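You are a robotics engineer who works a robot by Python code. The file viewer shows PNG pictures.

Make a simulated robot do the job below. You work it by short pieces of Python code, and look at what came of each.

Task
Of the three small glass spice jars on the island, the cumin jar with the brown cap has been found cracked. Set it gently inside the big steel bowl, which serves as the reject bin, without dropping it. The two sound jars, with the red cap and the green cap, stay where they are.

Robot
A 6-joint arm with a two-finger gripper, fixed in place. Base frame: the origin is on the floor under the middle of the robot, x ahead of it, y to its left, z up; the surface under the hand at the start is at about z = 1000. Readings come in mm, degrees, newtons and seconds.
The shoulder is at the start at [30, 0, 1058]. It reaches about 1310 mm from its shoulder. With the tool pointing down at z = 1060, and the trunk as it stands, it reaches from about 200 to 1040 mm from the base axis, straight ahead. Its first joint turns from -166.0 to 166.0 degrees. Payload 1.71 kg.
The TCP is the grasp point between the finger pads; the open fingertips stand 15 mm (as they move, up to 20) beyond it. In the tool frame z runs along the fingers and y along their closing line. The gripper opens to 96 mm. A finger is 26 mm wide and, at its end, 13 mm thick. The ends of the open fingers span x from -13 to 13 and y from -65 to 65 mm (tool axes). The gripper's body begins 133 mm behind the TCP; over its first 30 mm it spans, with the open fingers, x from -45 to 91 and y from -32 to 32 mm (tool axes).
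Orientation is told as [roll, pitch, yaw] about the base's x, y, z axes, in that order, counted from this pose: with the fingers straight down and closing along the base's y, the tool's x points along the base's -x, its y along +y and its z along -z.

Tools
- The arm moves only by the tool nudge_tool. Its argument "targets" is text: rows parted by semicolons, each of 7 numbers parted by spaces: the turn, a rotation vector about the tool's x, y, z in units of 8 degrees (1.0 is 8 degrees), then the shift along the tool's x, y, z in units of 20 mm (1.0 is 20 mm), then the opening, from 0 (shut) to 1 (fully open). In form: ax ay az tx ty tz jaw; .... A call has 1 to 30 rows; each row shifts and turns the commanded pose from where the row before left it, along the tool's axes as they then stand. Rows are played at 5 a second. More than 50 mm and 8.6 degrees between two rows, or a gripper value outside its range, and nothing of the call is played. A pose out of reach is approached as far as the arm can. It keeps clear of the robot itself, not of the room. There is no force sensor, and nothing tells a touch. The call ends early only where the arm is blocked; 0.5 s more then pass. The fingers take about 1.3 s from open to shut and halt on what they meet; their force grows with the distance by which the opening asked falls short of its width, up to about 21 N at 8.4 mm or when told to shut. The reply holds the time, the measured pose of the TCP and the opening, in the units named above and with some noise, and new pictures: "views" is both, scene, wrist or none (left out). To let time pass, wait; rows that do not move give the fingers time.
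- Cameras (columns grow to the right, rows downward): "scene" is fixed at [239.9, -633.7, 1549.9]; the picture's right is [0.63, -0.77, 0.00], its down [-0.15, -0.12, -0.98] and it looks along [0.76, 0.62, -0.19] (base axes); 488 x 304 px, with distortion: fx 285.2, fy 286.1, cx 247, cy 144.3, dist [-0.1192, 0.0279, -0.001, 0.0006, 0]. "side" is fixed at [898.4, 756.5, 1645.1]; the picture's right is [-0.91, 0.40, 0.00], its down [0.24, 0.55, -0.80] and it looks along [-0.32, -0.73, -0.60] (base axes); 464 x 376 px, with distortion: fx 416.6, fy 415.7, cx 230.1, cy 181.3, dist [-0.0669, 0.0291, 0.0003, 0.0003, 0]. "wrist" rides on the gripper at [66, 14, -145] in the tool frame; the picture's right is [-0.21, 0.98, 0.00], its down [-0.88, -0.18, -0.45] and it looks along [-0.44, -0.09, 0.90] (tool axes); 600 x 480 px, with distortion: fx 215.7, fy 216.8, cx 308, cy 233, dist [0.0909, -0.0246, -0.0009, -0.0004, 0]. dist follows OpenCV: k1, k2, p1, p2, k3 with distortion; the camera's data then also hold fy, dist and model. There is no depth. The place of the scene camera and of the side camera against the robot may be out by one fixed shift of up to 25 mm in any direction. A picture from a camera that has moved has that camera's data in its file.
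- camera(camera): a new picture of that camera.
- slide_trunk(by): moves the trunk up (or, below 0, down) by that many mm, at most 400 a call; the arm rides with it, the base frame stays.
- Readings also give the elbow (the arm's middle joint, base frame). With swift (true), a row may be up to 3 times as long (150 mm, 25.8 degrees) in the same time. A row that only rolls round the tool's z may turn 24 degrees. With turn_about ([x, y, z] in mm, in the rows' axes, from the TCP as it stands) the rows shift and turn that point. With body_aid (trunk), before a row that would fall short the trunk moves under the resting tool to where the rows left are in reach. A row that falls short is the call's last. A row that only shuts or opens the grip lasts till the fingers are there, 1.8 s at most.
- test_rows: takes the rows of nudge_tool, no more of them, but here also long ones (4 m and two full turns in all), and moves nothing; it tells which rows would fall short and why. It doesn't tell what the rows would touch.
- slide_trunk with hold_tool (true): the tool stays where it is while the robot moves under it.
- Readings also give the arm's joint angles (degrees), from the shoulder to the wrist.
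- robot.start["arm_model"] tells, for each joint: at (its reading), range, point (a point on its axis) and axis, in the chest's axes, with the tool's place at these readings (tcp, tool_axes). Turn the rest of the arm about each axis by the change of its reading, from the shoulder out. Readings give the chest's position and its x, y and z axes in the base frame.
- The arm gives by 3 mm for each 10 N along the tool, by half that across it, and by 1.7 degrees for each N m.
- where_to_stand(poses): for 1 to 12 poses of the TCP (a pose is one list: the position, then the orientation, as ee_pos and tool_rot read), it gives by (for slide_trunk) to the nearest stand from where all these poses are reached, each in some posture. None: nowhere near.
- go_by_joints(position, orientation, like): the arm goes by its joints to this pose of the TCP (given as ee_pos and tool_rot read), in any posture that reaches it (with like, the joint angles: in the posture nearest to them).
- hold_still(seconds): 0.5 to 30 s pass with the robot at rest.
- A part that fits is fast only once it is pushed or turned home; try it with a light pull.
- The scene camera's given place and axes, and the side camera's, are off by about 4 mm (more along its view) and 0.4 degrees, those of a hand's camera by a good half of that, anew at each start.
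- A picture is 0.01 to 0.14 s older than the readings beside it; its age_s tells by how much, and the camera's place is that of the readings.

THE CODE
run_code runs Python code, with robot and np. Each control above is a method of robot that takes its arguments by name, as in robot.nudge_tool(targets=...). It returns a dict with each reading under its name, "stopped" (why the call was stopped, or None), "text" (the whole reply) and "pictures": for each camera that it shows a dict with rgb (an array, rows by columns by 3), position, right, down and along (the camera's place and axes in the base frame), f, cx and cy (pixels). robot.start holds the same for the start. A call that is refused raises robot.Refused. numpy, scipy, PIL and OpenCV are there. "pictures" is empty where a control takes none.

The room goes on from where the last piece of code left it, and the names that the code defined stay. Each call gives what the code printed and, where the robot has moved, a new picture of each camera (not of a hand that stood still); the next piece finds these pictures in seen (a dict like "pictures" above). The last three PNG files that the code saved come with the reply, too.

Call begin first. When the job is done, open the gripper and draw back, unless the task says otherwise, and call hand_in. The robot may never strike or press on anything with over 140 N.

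Request:
begin()

```text
The code runs in /workdir/runs/start0.
time: 0.0
ee_pos: [566.6, -55.5, 1364.9]
tool_rot: [0.1, 0.1, 0.0]
width: 96.0
joint angles: [6.2, -4.6, 0.0, 81.2, 0.1, 89.2, -6.2]
elbow: [-11.2, 7.2, 1558.7]
trunk travel left (down, up): [-225.0, 165.0]
chest position: [17.7, 0.0, 1057.3]
chest axes: [[0.9999, 0.0, -0.0156], [0.0, 1.0, 0.0], [0.0156, 0.0, 0.9999]]
at 0 s; pictures: scene, wrist, side
```

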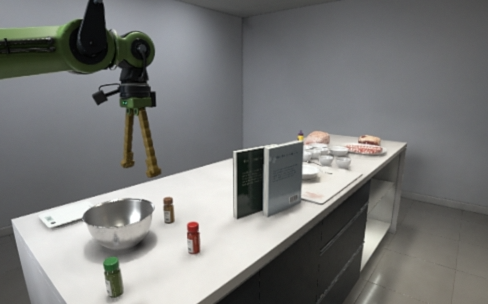

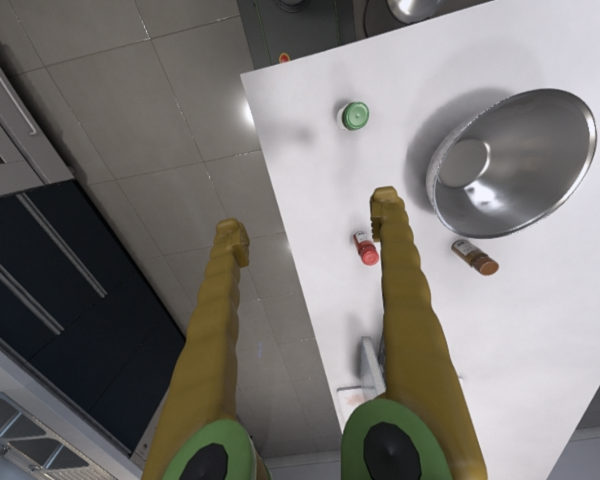

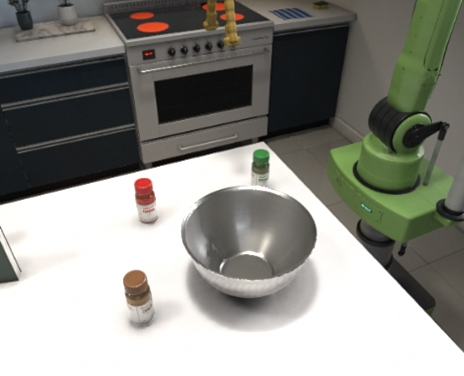

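```python
import cv2
from PIL import Image
s=robot.start
print({k:v for k,v in s.items() if k not in('pictures',)})
for n,p in s['pictures'].items():
    print(n,{k:v for k,v in p.items() if k!='rgb'})
    Image.fromarray(p['rgb']).resize((p['rgb'].shape[1]*3,p['rgb'].shape[0]*3),Image.BICUBIC).save(f'{n}.png')
```

```text
{'stopped': None, 'text': 'time: 0.0\nee_pos: [566.6, -55.5, 1364.9]\ntool_rot: [0.1, 0.1, 0.0]\nwidth: 96.0\njoint angles: [6.2, -4.6, 0.0, 81.2, 0.1, 89.2, -6.2]\nelbow: [-11.2, 7.2, 1558.7]\ntrunk travel left (down, up): [-225.0, 165.0]\nchest position: [17.7, 0.0, 1057.3]\nchest axes: [[0.9999, 0.0, -0.0156], [0.0, 1.0, 0.0], [0.0156, 0.0, 0.9999]]', 'time': 0.0, 'ee_pos': [566.6, -55.5, 1364.9], 'tool_rot': [0.1, 0.1, 0.0], 'width': 96.0, 'joint angles': [6.2, -4.6, 0.0, 81.2, 0.1, 89.2, -6.2], 'elbow': [-11.2, 7.2, 1558.7], 'trunk travel left (down, up)': [-225.0, 165.0], 'chest position': [17.7, 0.0, 1057.3], 'chest axes': [[0.9999, 0.0, -0.0156], [0.0, 1.0, 0.0], [0.0156, 0.0, 0.9999]], 'arm_model': {'at': [6.21, -4.55, 0.0, 81.16, 0.07, 89.17, -6.21], 'range': [[-164.0, 164.0], [-52.0, 84.0], [0.0, 0.0], [28.0, 167.0], [-164.0, 164.0], [-115.0, 115.0], [-172.0, 172.0]], 'point': [[16.3, 0.0, -177.4], [13.5, 0.0, 0.6], [-0.7, 1.3, 149.7], [-33.7, 4.3, 497.6], [417.8, -45.0, 575.5], [517.2, -55.8, 577.0], [519.2, -55.8, 512.0]], 'axis': [[0.0156, 0.0, -0.9999], [0.0, 0.0, 0.0], [0.0, 0.0, 0.0], [0.0, 0.0, 0.0], [0.994, -0.1082, 0.0155], [0.1082, 0.9941, 0.003], [0.0301, -0.0003, -0.9996]], 'slides': [False, False, False, False, False, False, False], 'tcp': [524.8, -55.9, 325.1], 'tool_axes': [[-0.9996, 0.0, -0.0301], [0.0, 1.0, -0.0003], [0.0301, -0.0003, -0.9996]]}}
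scene {'position': array([ 239.9, -633.7, 1549.9]), 'right': array([ 0.6342, -0.7732,  0.    ]), 'down': array([-0.1503, -0.1233, -0.9809]), 'along': array([ 0.7584,  0.6221, -0.1944]), 'f': 285.2, 'cx': 247.0, 'cy': 144.3, 'fy': 286.1, 'dist': array([-0.1192,  0.0279, -0.001 ,  0.0006,  0.    ]), 'model': 'radial', 'age_s': 0.031}
wrist {'position': array([ 501.7,  -42.3, 1509.9]), 'right': array([ 2.058e-01,  9.786e-01, -9.000e-04]), 'down': array([ 0.8768, -0.1839,  0.4444]), 'along': array([ 0.4347, -0.0923, -0.8958]), 'f': 215.7, 'cx': 308.0, 'cy': 233.0, 'fy': 216.8, 'dist': array([ 0.0909, -0.0246, -0.0009, -0.0004,  0.    ]), 'model': 'radial', 'age_s': 0.033}
side {'position': array([ 898.4,  756.5, 1645.1]), 'right': array([-0.9144,  0.4049,  0.    ]), 'down': array([ 0.2427,  0.548 , -0.8005]), 'along': array([-0.3241, -0.732 , -0.5993]), 'f': 416.6, 'cx': 230.1, 'cy': 181.3, 'fy': 415.7, 'dist': array([-0.0669,  0.0291,  0.0003,  0.0003,  0.    ]), 'model': 'radial', 'age_s': 0.047}
at 0 s; pictures: scene.png, wrist.png, side.png
```

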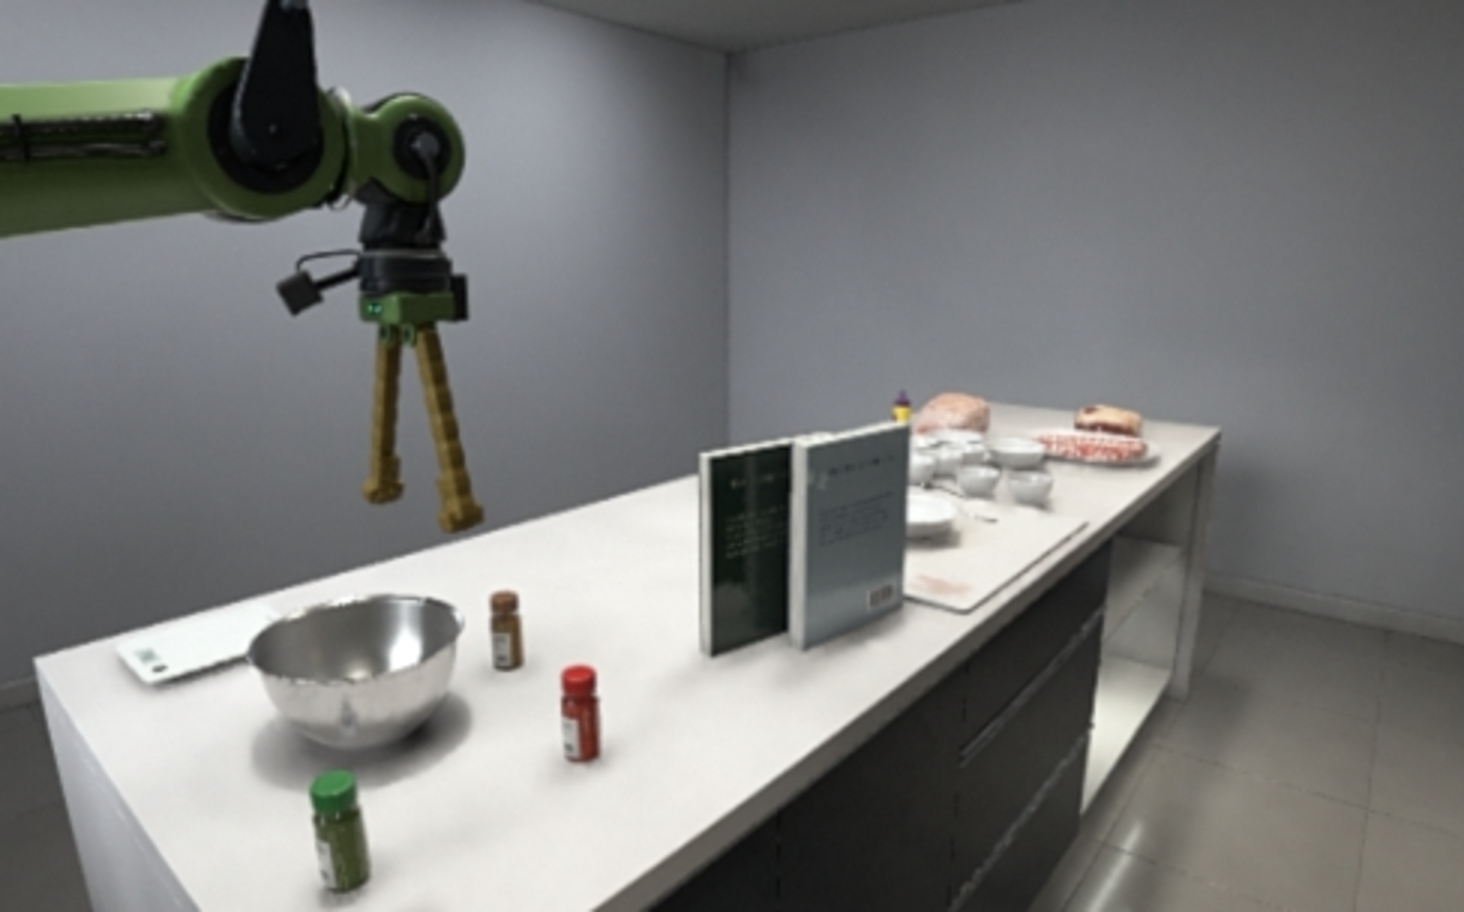

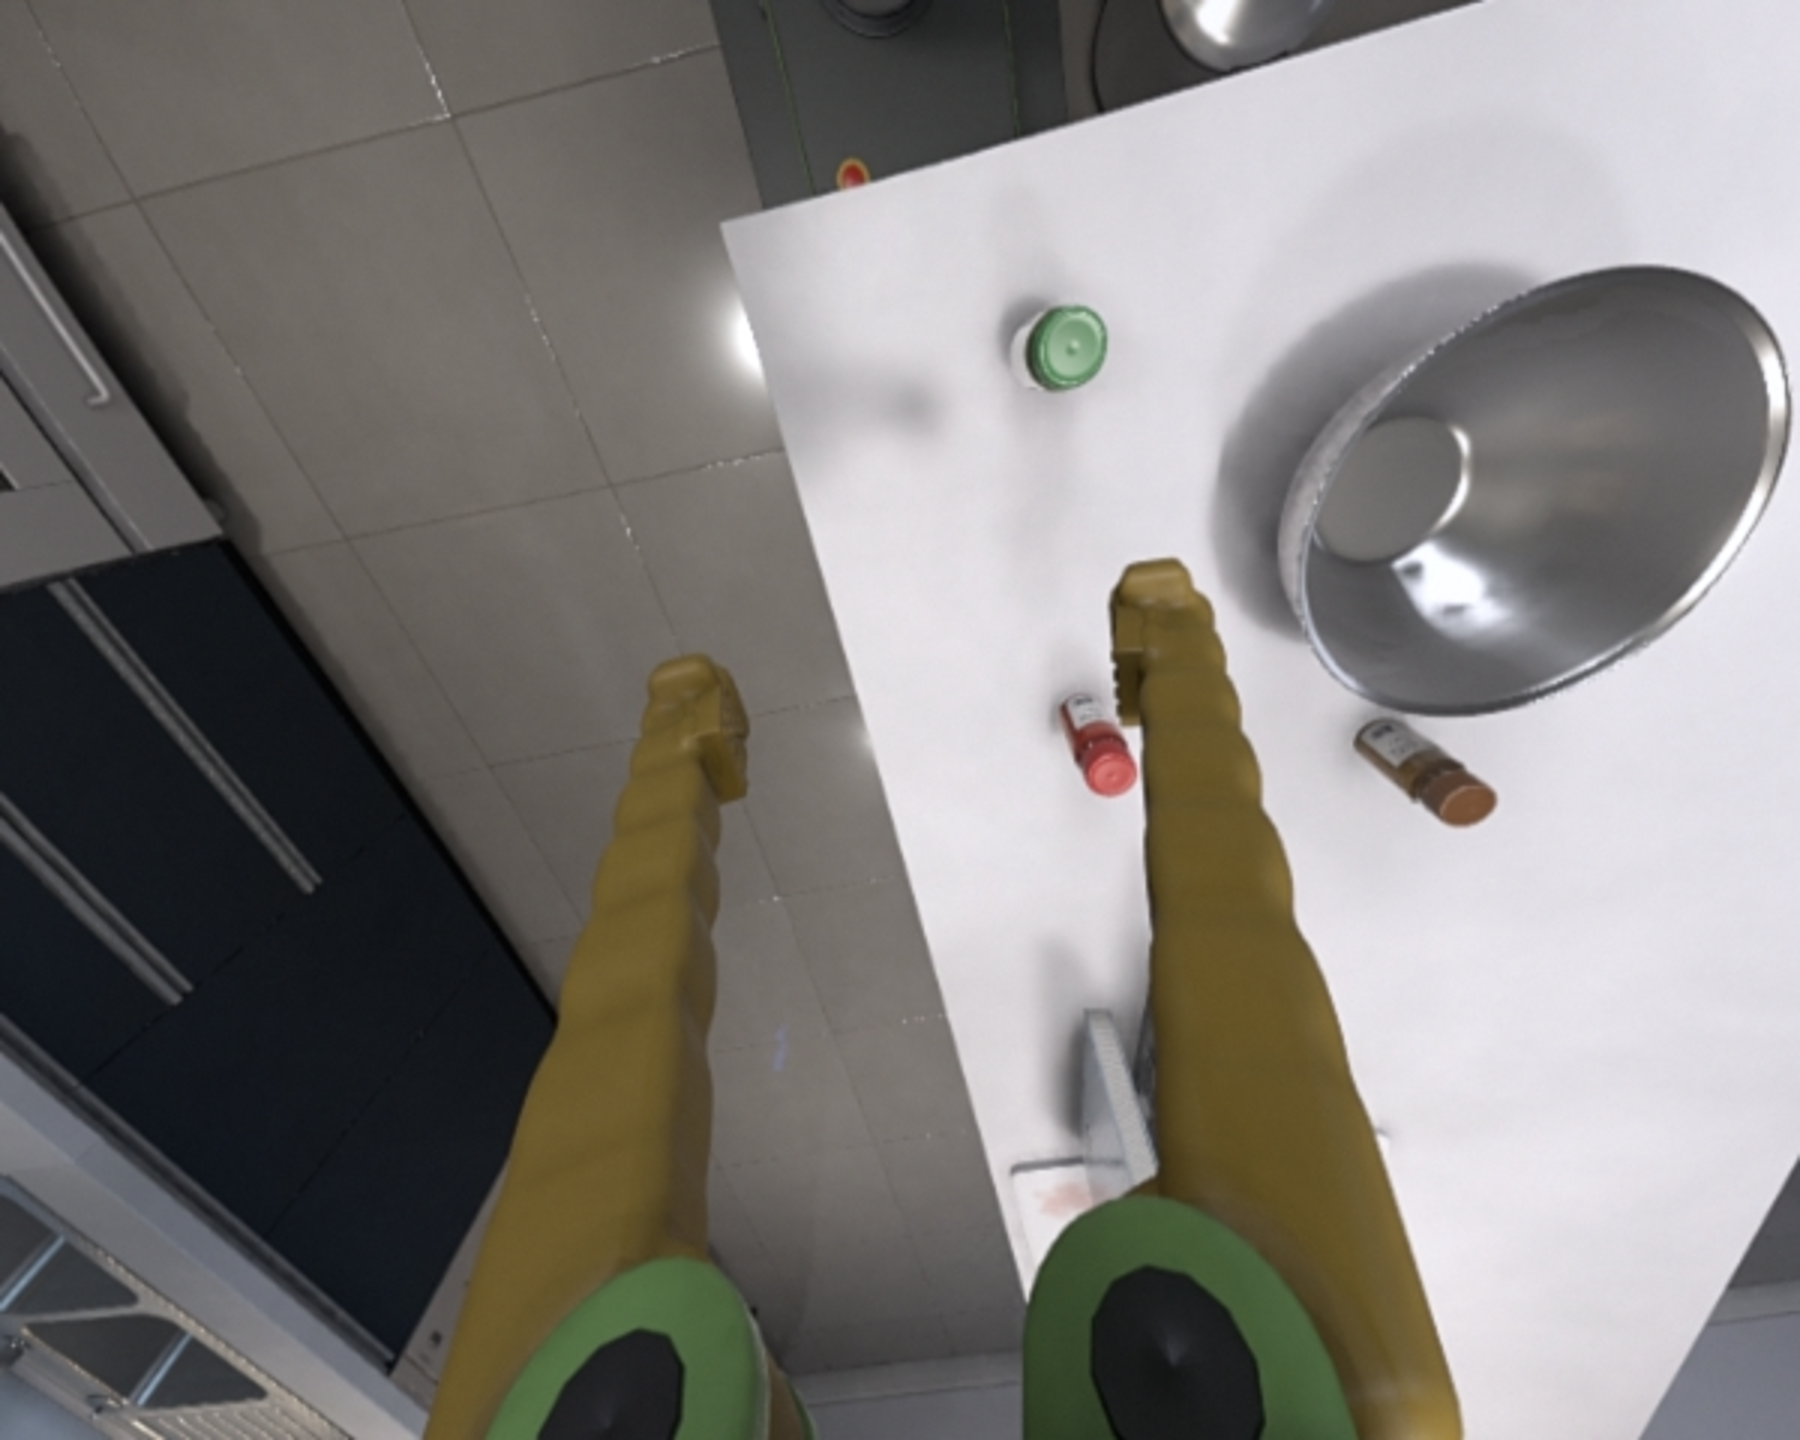

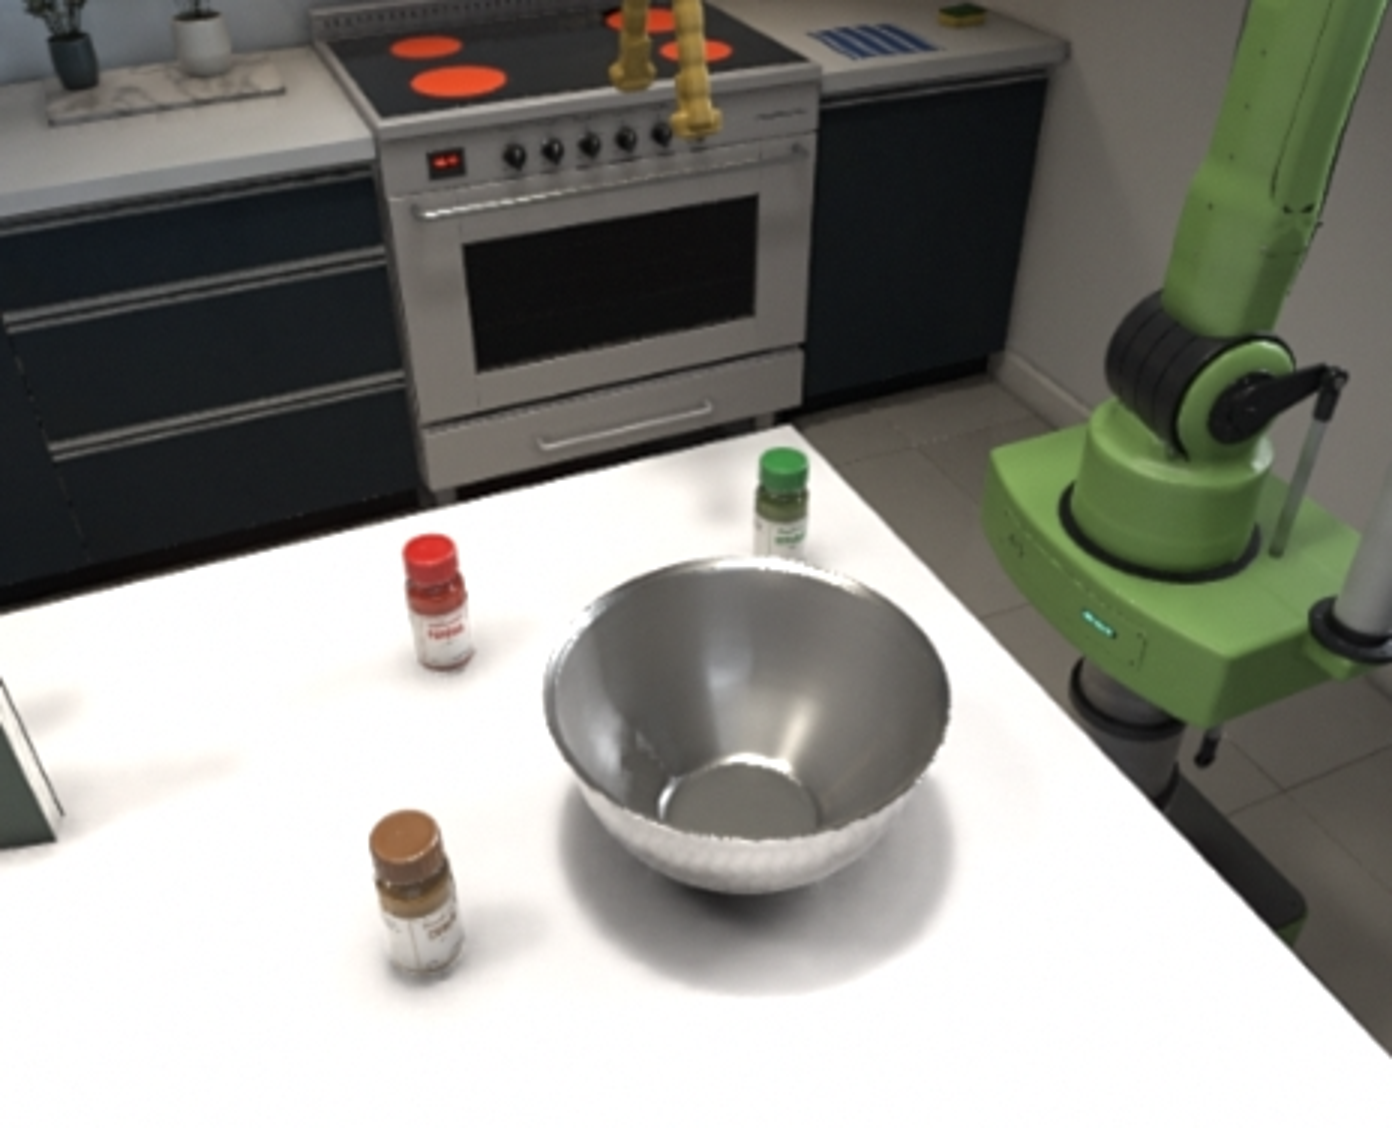

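```python
from scipy.spatial.transform import Rotation as Rot
from scipy.optimize import least_squares
def K(p): return np.array([[p['f'],0,p['cx']],[0,p['fy'],p['cy']],[0,0,1.]])
def Rm(p): return np.array([p['right'],p['down'],p['along']])
def ray(p,uv):
    n=cv2.undistortPointsIter(np.array([[uv]],float),K(p),np.array(p['dist']),None,None,(3,100,1e-9))[0,0]
    d=Rm(p).T@np.array([n[0],n[1],1]); return np.array(p['position']),d/np.linalg.norm(d)
def proj(p,X):
    X=np.atleast_2d(X).astype(float)
    c=(X-p['position'])@Rm(p).T
    return cv2.projectPoints(c,np.zeros(3),np.zeros(3),K(p),np.array(p['dist']))[0][:,0]
def tri(rs):
    A=sum(np.eye(3)-np.outer(d,d) for o,d in rs); b=sum((np.eye(3)-np.outer(d,d))@o for o,d in rs)
    X=np.linalg.solve(A,b); return X.round(1),[round(float(np.linalg.norm(np.cross(X-o,d))),1) for o,d in rs]
def onz(p,uv,z):
    o,d=ray(p,uv); return (o+d*(z-o[2])/d[2]).round(1)
u3=lambda x,y,k=3:((x+.5)/k-.5,(y+.5)/k-.5)
P=s['pictures']
for n,(a,b,c) in dict(brown=((504,597),(1469,803),(404,832)),red=((579,674),(1110,774),(430,549)),green=((333,782),(1073,346),(784,461))).items():
    rs=[ray(P['scene'],u3(*a)),ray(P['wrist'],u3(*b)),ray(P['side'],u3(*c))]
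    print(n,tri(rs),tri(rs[1:]),tri(rs[:2]),tri(rs[::2]))
print('corner',tri([ray(P['wrist'],u3(721,223)),ray(P['side'],u3(790,425))]))
print('bowl bottom',tri([ray(P['wrist'],u3(1390,490)),ray(P['side'],u3(740,808))]))
print(onz(P['wrist'],u3(1390,490),1003),onz(P['side'],u3(740,808),1003))
```

```text
brown (array([ 858.2,  281.9, 1113.5]), [5.7, 5.8, 2.3]) (array([ 858.7,  279.5, 1108. ]), [1.6, 1.6]) (array([ 842.7,  264.4, 1127.3]), [2.4, 2.4]) (array([ 860.5,  286.8, 1117.5]), [0.1, 0.1])
red (array([ 780.9,   37. , 1115.4]), [3.3, 3.3, 2.0]) (array([ 781.3,   34.9, 1111.6]), [0.8, 0.8]) (array([ 775.2,   33. , 1121.5]), [1.4, 1.4]) (array([ 783. ,   40.9, 1116.7]), [0.1, 0.1])
green (array([ 504.7,   38.4, 1117.5]), [2.3, 4.3, 3.0]) (array([ 504.5,   37. , 1114.8]), [3.3, 3.3]) (array([ 505. ,   35.3, 1121.1]), [2.6, 2.6]) (array([ 504.3,   42.1, 1117.9]), [0.6, 0.6])
corner (array([ 400.1, -145.4, 1020.3]), [4.0, 4.0])
bowl bottom (array([ 646.8,  263.9, 1015.1]), [1.4, 1.4])
[ 651.6  270.8 1003. ] [ 640.7  255.1 1003. ]
at 0 s; pictures: none, as the robot has not moved
```

```python
R0=np.diag([-1.,1,-1])
def Rof(rpy): return Rot.from_euler('xyz',rpy,degrees=True).as_matrix()@R0
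last=dict(robot.start)
shots=[]
def rows_to(p0,Ra,p1,Rb,jaw,step=25,astep=6):
    rv=Rot.from_matrix(Ra.T@Rb).as_rotvec()
    n=max(1,int(np.ceil(max(np.linalg.norm(p1-p0)/step,np.degrees(np.linalg.norm(rv))/astep))))
    out=[];R=Ra.copy()
    for i in range(n):
        t=R.T@((p1-p0)/n)/20
        out.append(list(np.degrees(rv)/n/8)+list(t)+[jaw])
        R=R@Rot.from_rotvec(rv/n).as_matrix()
    return out
def txt(rows): return '; '.join(' '.join(f'{v:.4f}' for v in r) for r in rows)
def show(r): print({k:r[k] for k in('time','ee_pos','tool_rot','width','stopped','joint angles')})
def go(p,rpy=(0,0,0),jaw=1,step=25,astep=6,views='both'):
    global last
    rows=rows_to(np.array(last['ee_pos']),Rof(last['tool_rot']),np.array(p,float),Rof(rpy),jaw,step,astep)
    for i in range(0,len(rows),30):
        last=robot.nudge_tool(targets=txt(rows[i:i+30]),views=views)
        if last['stopped']: break
    show(last); return last
def snap(cam='wrist'):
    r=robot.camera(camera=cam); p=r['pictures'][cam]; return p
def big(p,name,k=3,box=None):
    im=Image.fromarray(p['rgb'])
    if box: im=im.crop(box)
    im.resize((im.width*k,im.height*k),Image.BICUBIC).save(name)
print(robot.where_to_stand(poses=[[858,280,1090,0,0,0],[647,264,1090,0,0,0],[858,280,1300,0,0,0]]))
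go((680,250,1340))
A=snap(); big(A,'A.png')
```

```text
{'stopped': None, 'text': 'by: 100.0', 'by': 100.0, 'pictures': {}}
{'time': 4.0, 'ee_pos': [677.4, 247.1, 1340.8], 'tool_rot': [0.1, 0.1, 0.0], 'width': 96.0, 'stopped': None, 'joint angles': [-21.6, 13.2, 0.0, 82.7, -0.3, 89.3, 21.6]}
at 4 s; pictures: scene, wrist, side, A.png
```

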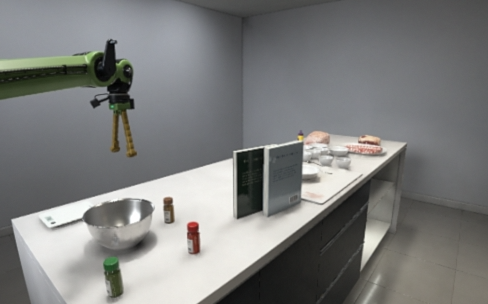

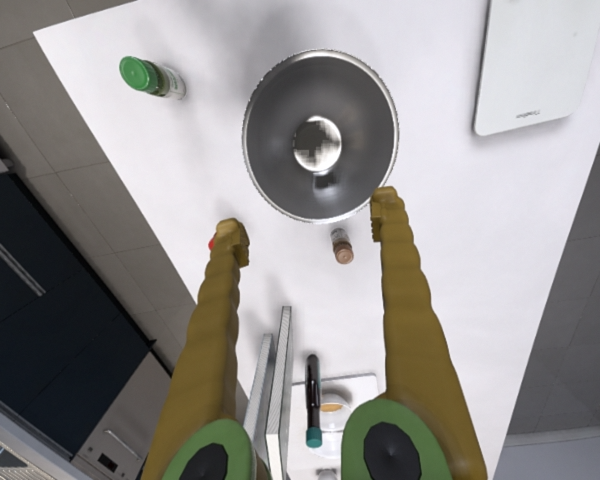

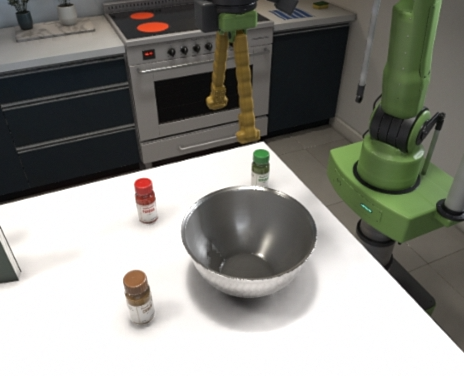

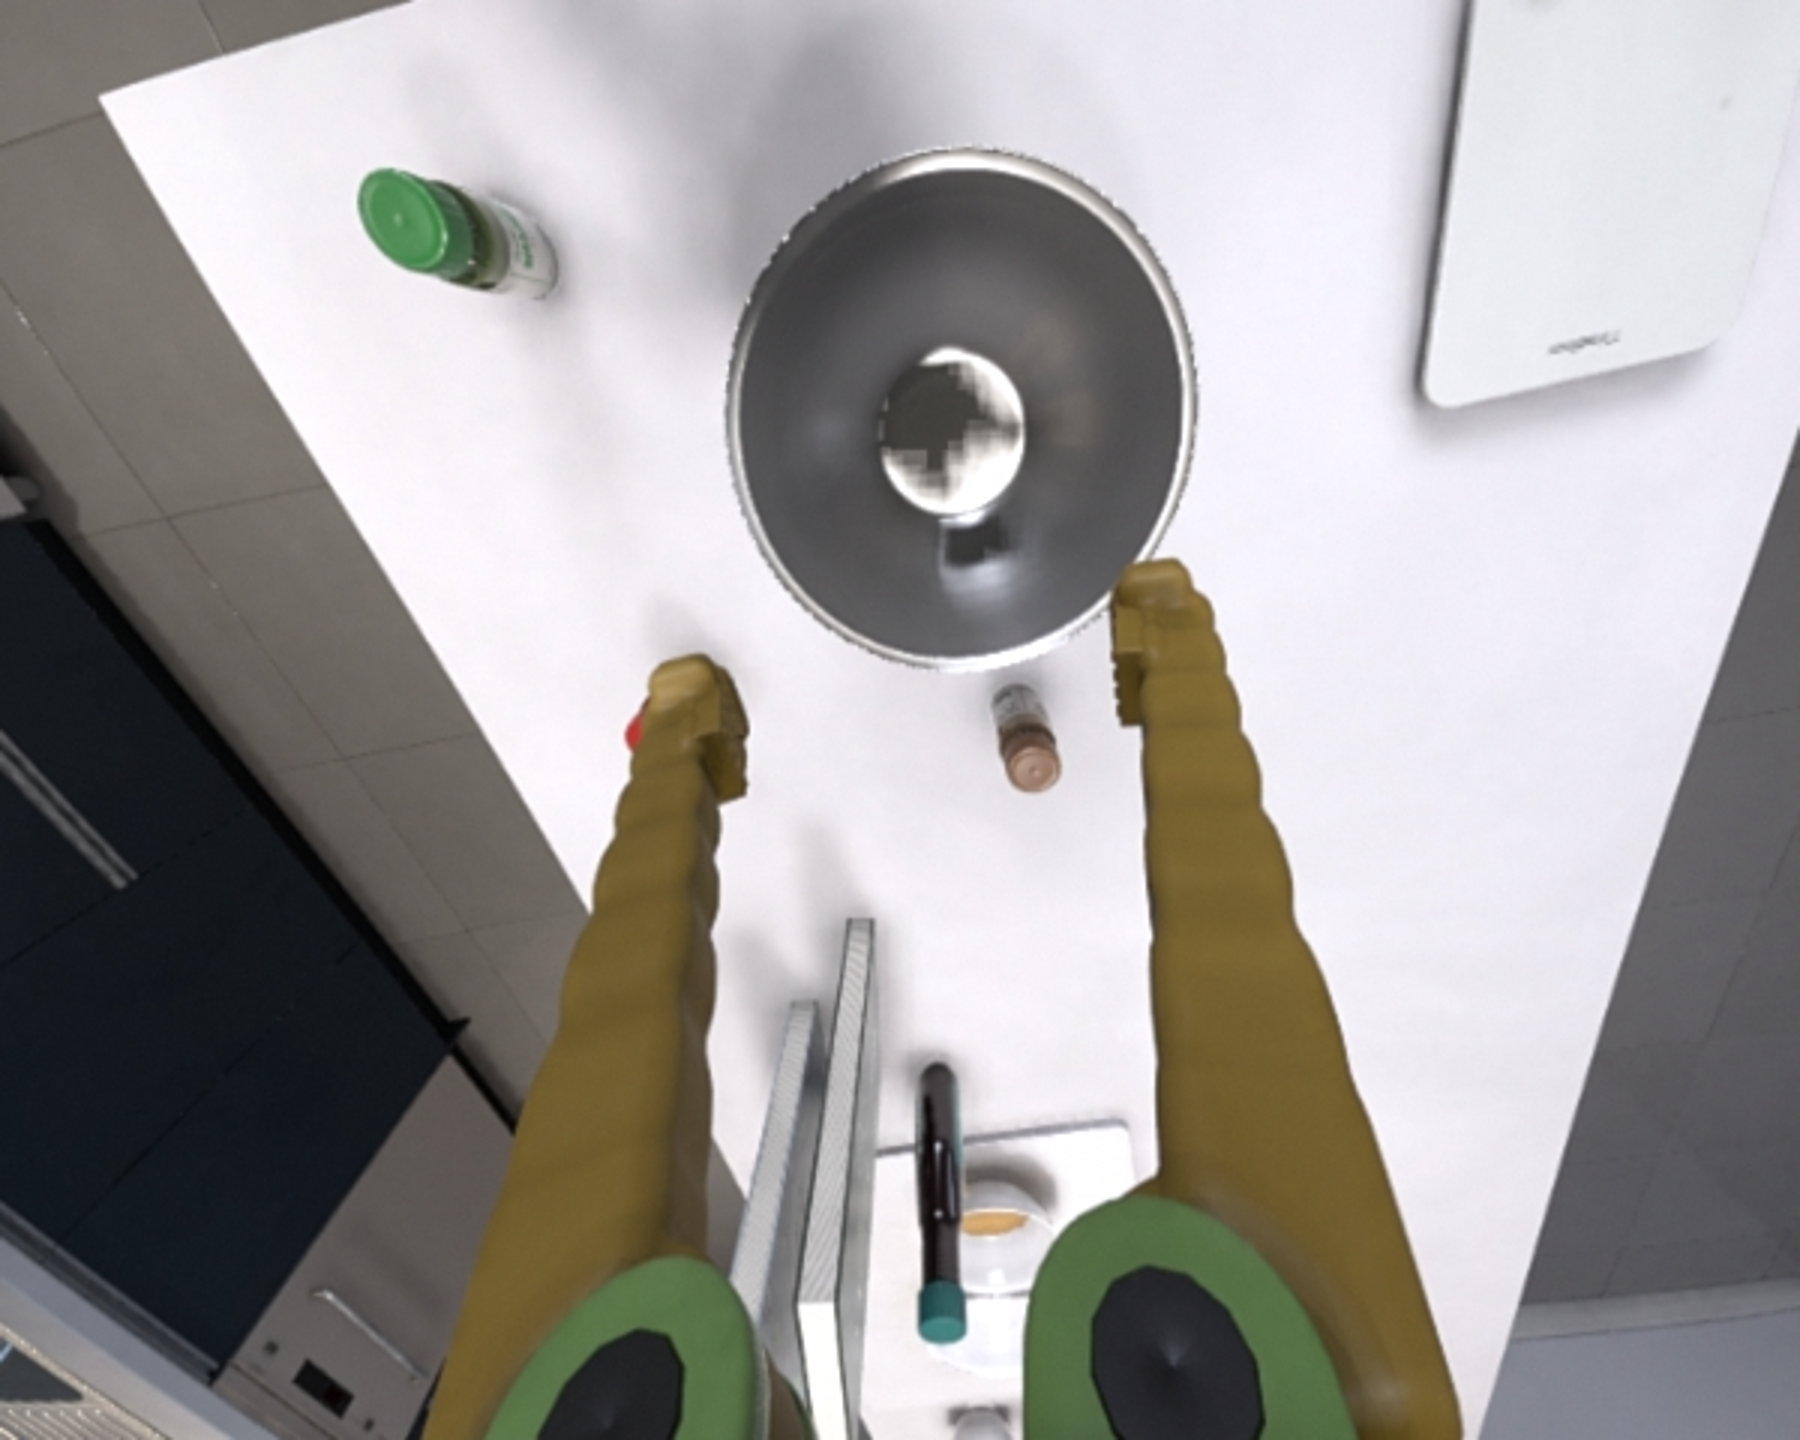

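```python
W0=P['wrist']
print('brown',tri([ray(W0,u3(1469,803)),ray(A,u3(1035,771))]))
print('green',tri([ray(W0,u3(1073,346)),ray(A,u3(401,219))]))
print('corner',tri([ray(W0,u3(721,223)),ray(A,u3(99,96))]))
print('bottom',tri([ray(W0,u3(1390,490)),ray(A,u3(952,433))]))
def test(pts,jaw=1):
    p=np.array(last['ee_pos']);R=Rof(last['tool_rot']);rows=[]
    for q in pts:
        rows+=rows_to(p,R,np.array(q[:3],float),Rof(q[3:]),jaw,step=1000,astep=100);p=np.array(q[:3],float);R=Rof(q[3:])
    print(robot.test_rows(targets=txt(rows))['text'])
test([[858,280,1270,0,0,0],[858,280,1080,0,0,0],[858,280,1270,0,0,0],[647,264,1270,0,0,0],[647,264,1080,0,0,0]])
print(last['text'])
for q in [[858,280,1090,0,0,0],[647,264,1090,0,0,0],[858,280,1270,0,0,0]]: print(robot.where_to_stand(poses=[q]))
```

```text
brown (array([ 863. ,  284.2, 1102.8]), [1.2, 1.2])
green (array([ 507.7,   37.4, 1105.1]), [0.1, 0.1])
corner (array([ 400. , -150.8, 1002.6]), [0.1, 0.1])
bottom (array([ 650.5,  269.7, 1005. ]), [0.5, 0.5])
every row is in reach
time: 4.0
ee_pos: [677.4, 247.1, 1340.8]
tool_rot: [0.1, 0.1, 0.0]
width: 96.0
joint angles: [-21.6, 13.2, 0.0, 82.7, -0.3, 89.3, 21.6]
elbow: [134.1, 42.9, 1543.4]
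joints allow a turn about the tool's z of: [150.0, -190.0]
trunk travel left (down, up): [-225.0, 165.0]
chest position: [17.6, 0.0, 1057.3]
chest axes: [[0.9999, 0.0, -0.0155], [0.0, 1.0, 0.0], [0.0155, 0.0, 0.9999]]
{'stopped': None, 'text': 'by: 100.0', 'by': 100.0, 'pictures': {}}
{'stopped': None, 'text': 'by: 0.0', 'by': 0.0, 'pictures': {}}
{'stopped': None, 'text': 'by: 100.0', 'by': 100.0, 'pictures': {}}
at 4 s; pictures: scene, wrist, side
```

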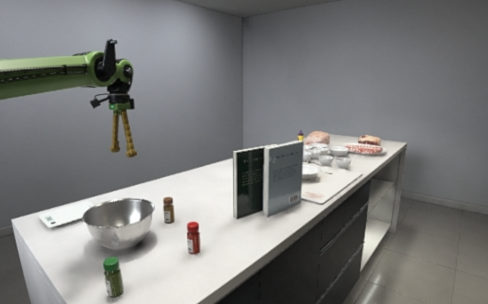

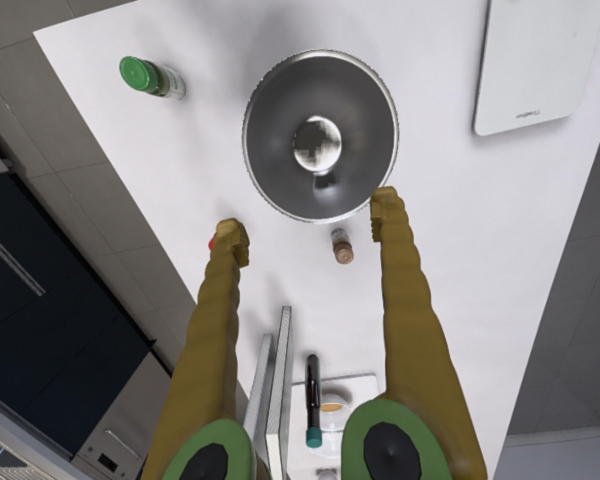

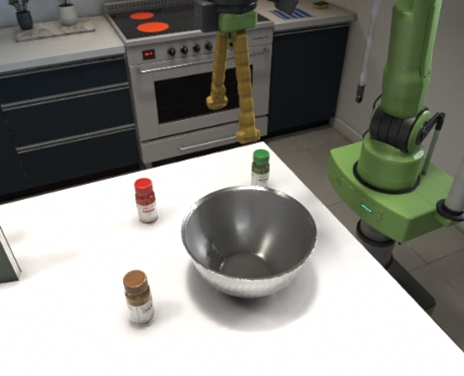

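```python
go((863,284,1260))
B=snap(); big(B,'B.png')
go((863,284,1170),step=15)
C=snap(); big(C,'C.png'); big(snap('side'),'side.png')
```

```text
{'time': 6.9, 'ee_pos': [864.6, 287.8, 1260.2], 'tool_rot': [0.0, -0.3, 0.0], 'width': 96.0, 'stopped': None, 'joint angles': [-19.6, 37.4, 0.0, 81.1, -0.5, 88.9, 19.6]}
{'time': 8.8, 'ee_pos': [864.0, 282.9, 1170.6], 'tool_rot': [-0.4, 0.0, 0.0], 'width': 96.0, 'stopped': None, 'joint angles': [-19.3, 36.8, 0.0, 92.7, -0.7, 89.4, 19.3]}
at 9 s; pictures: scene, wrist, side, B.png, C.png, side.png
```

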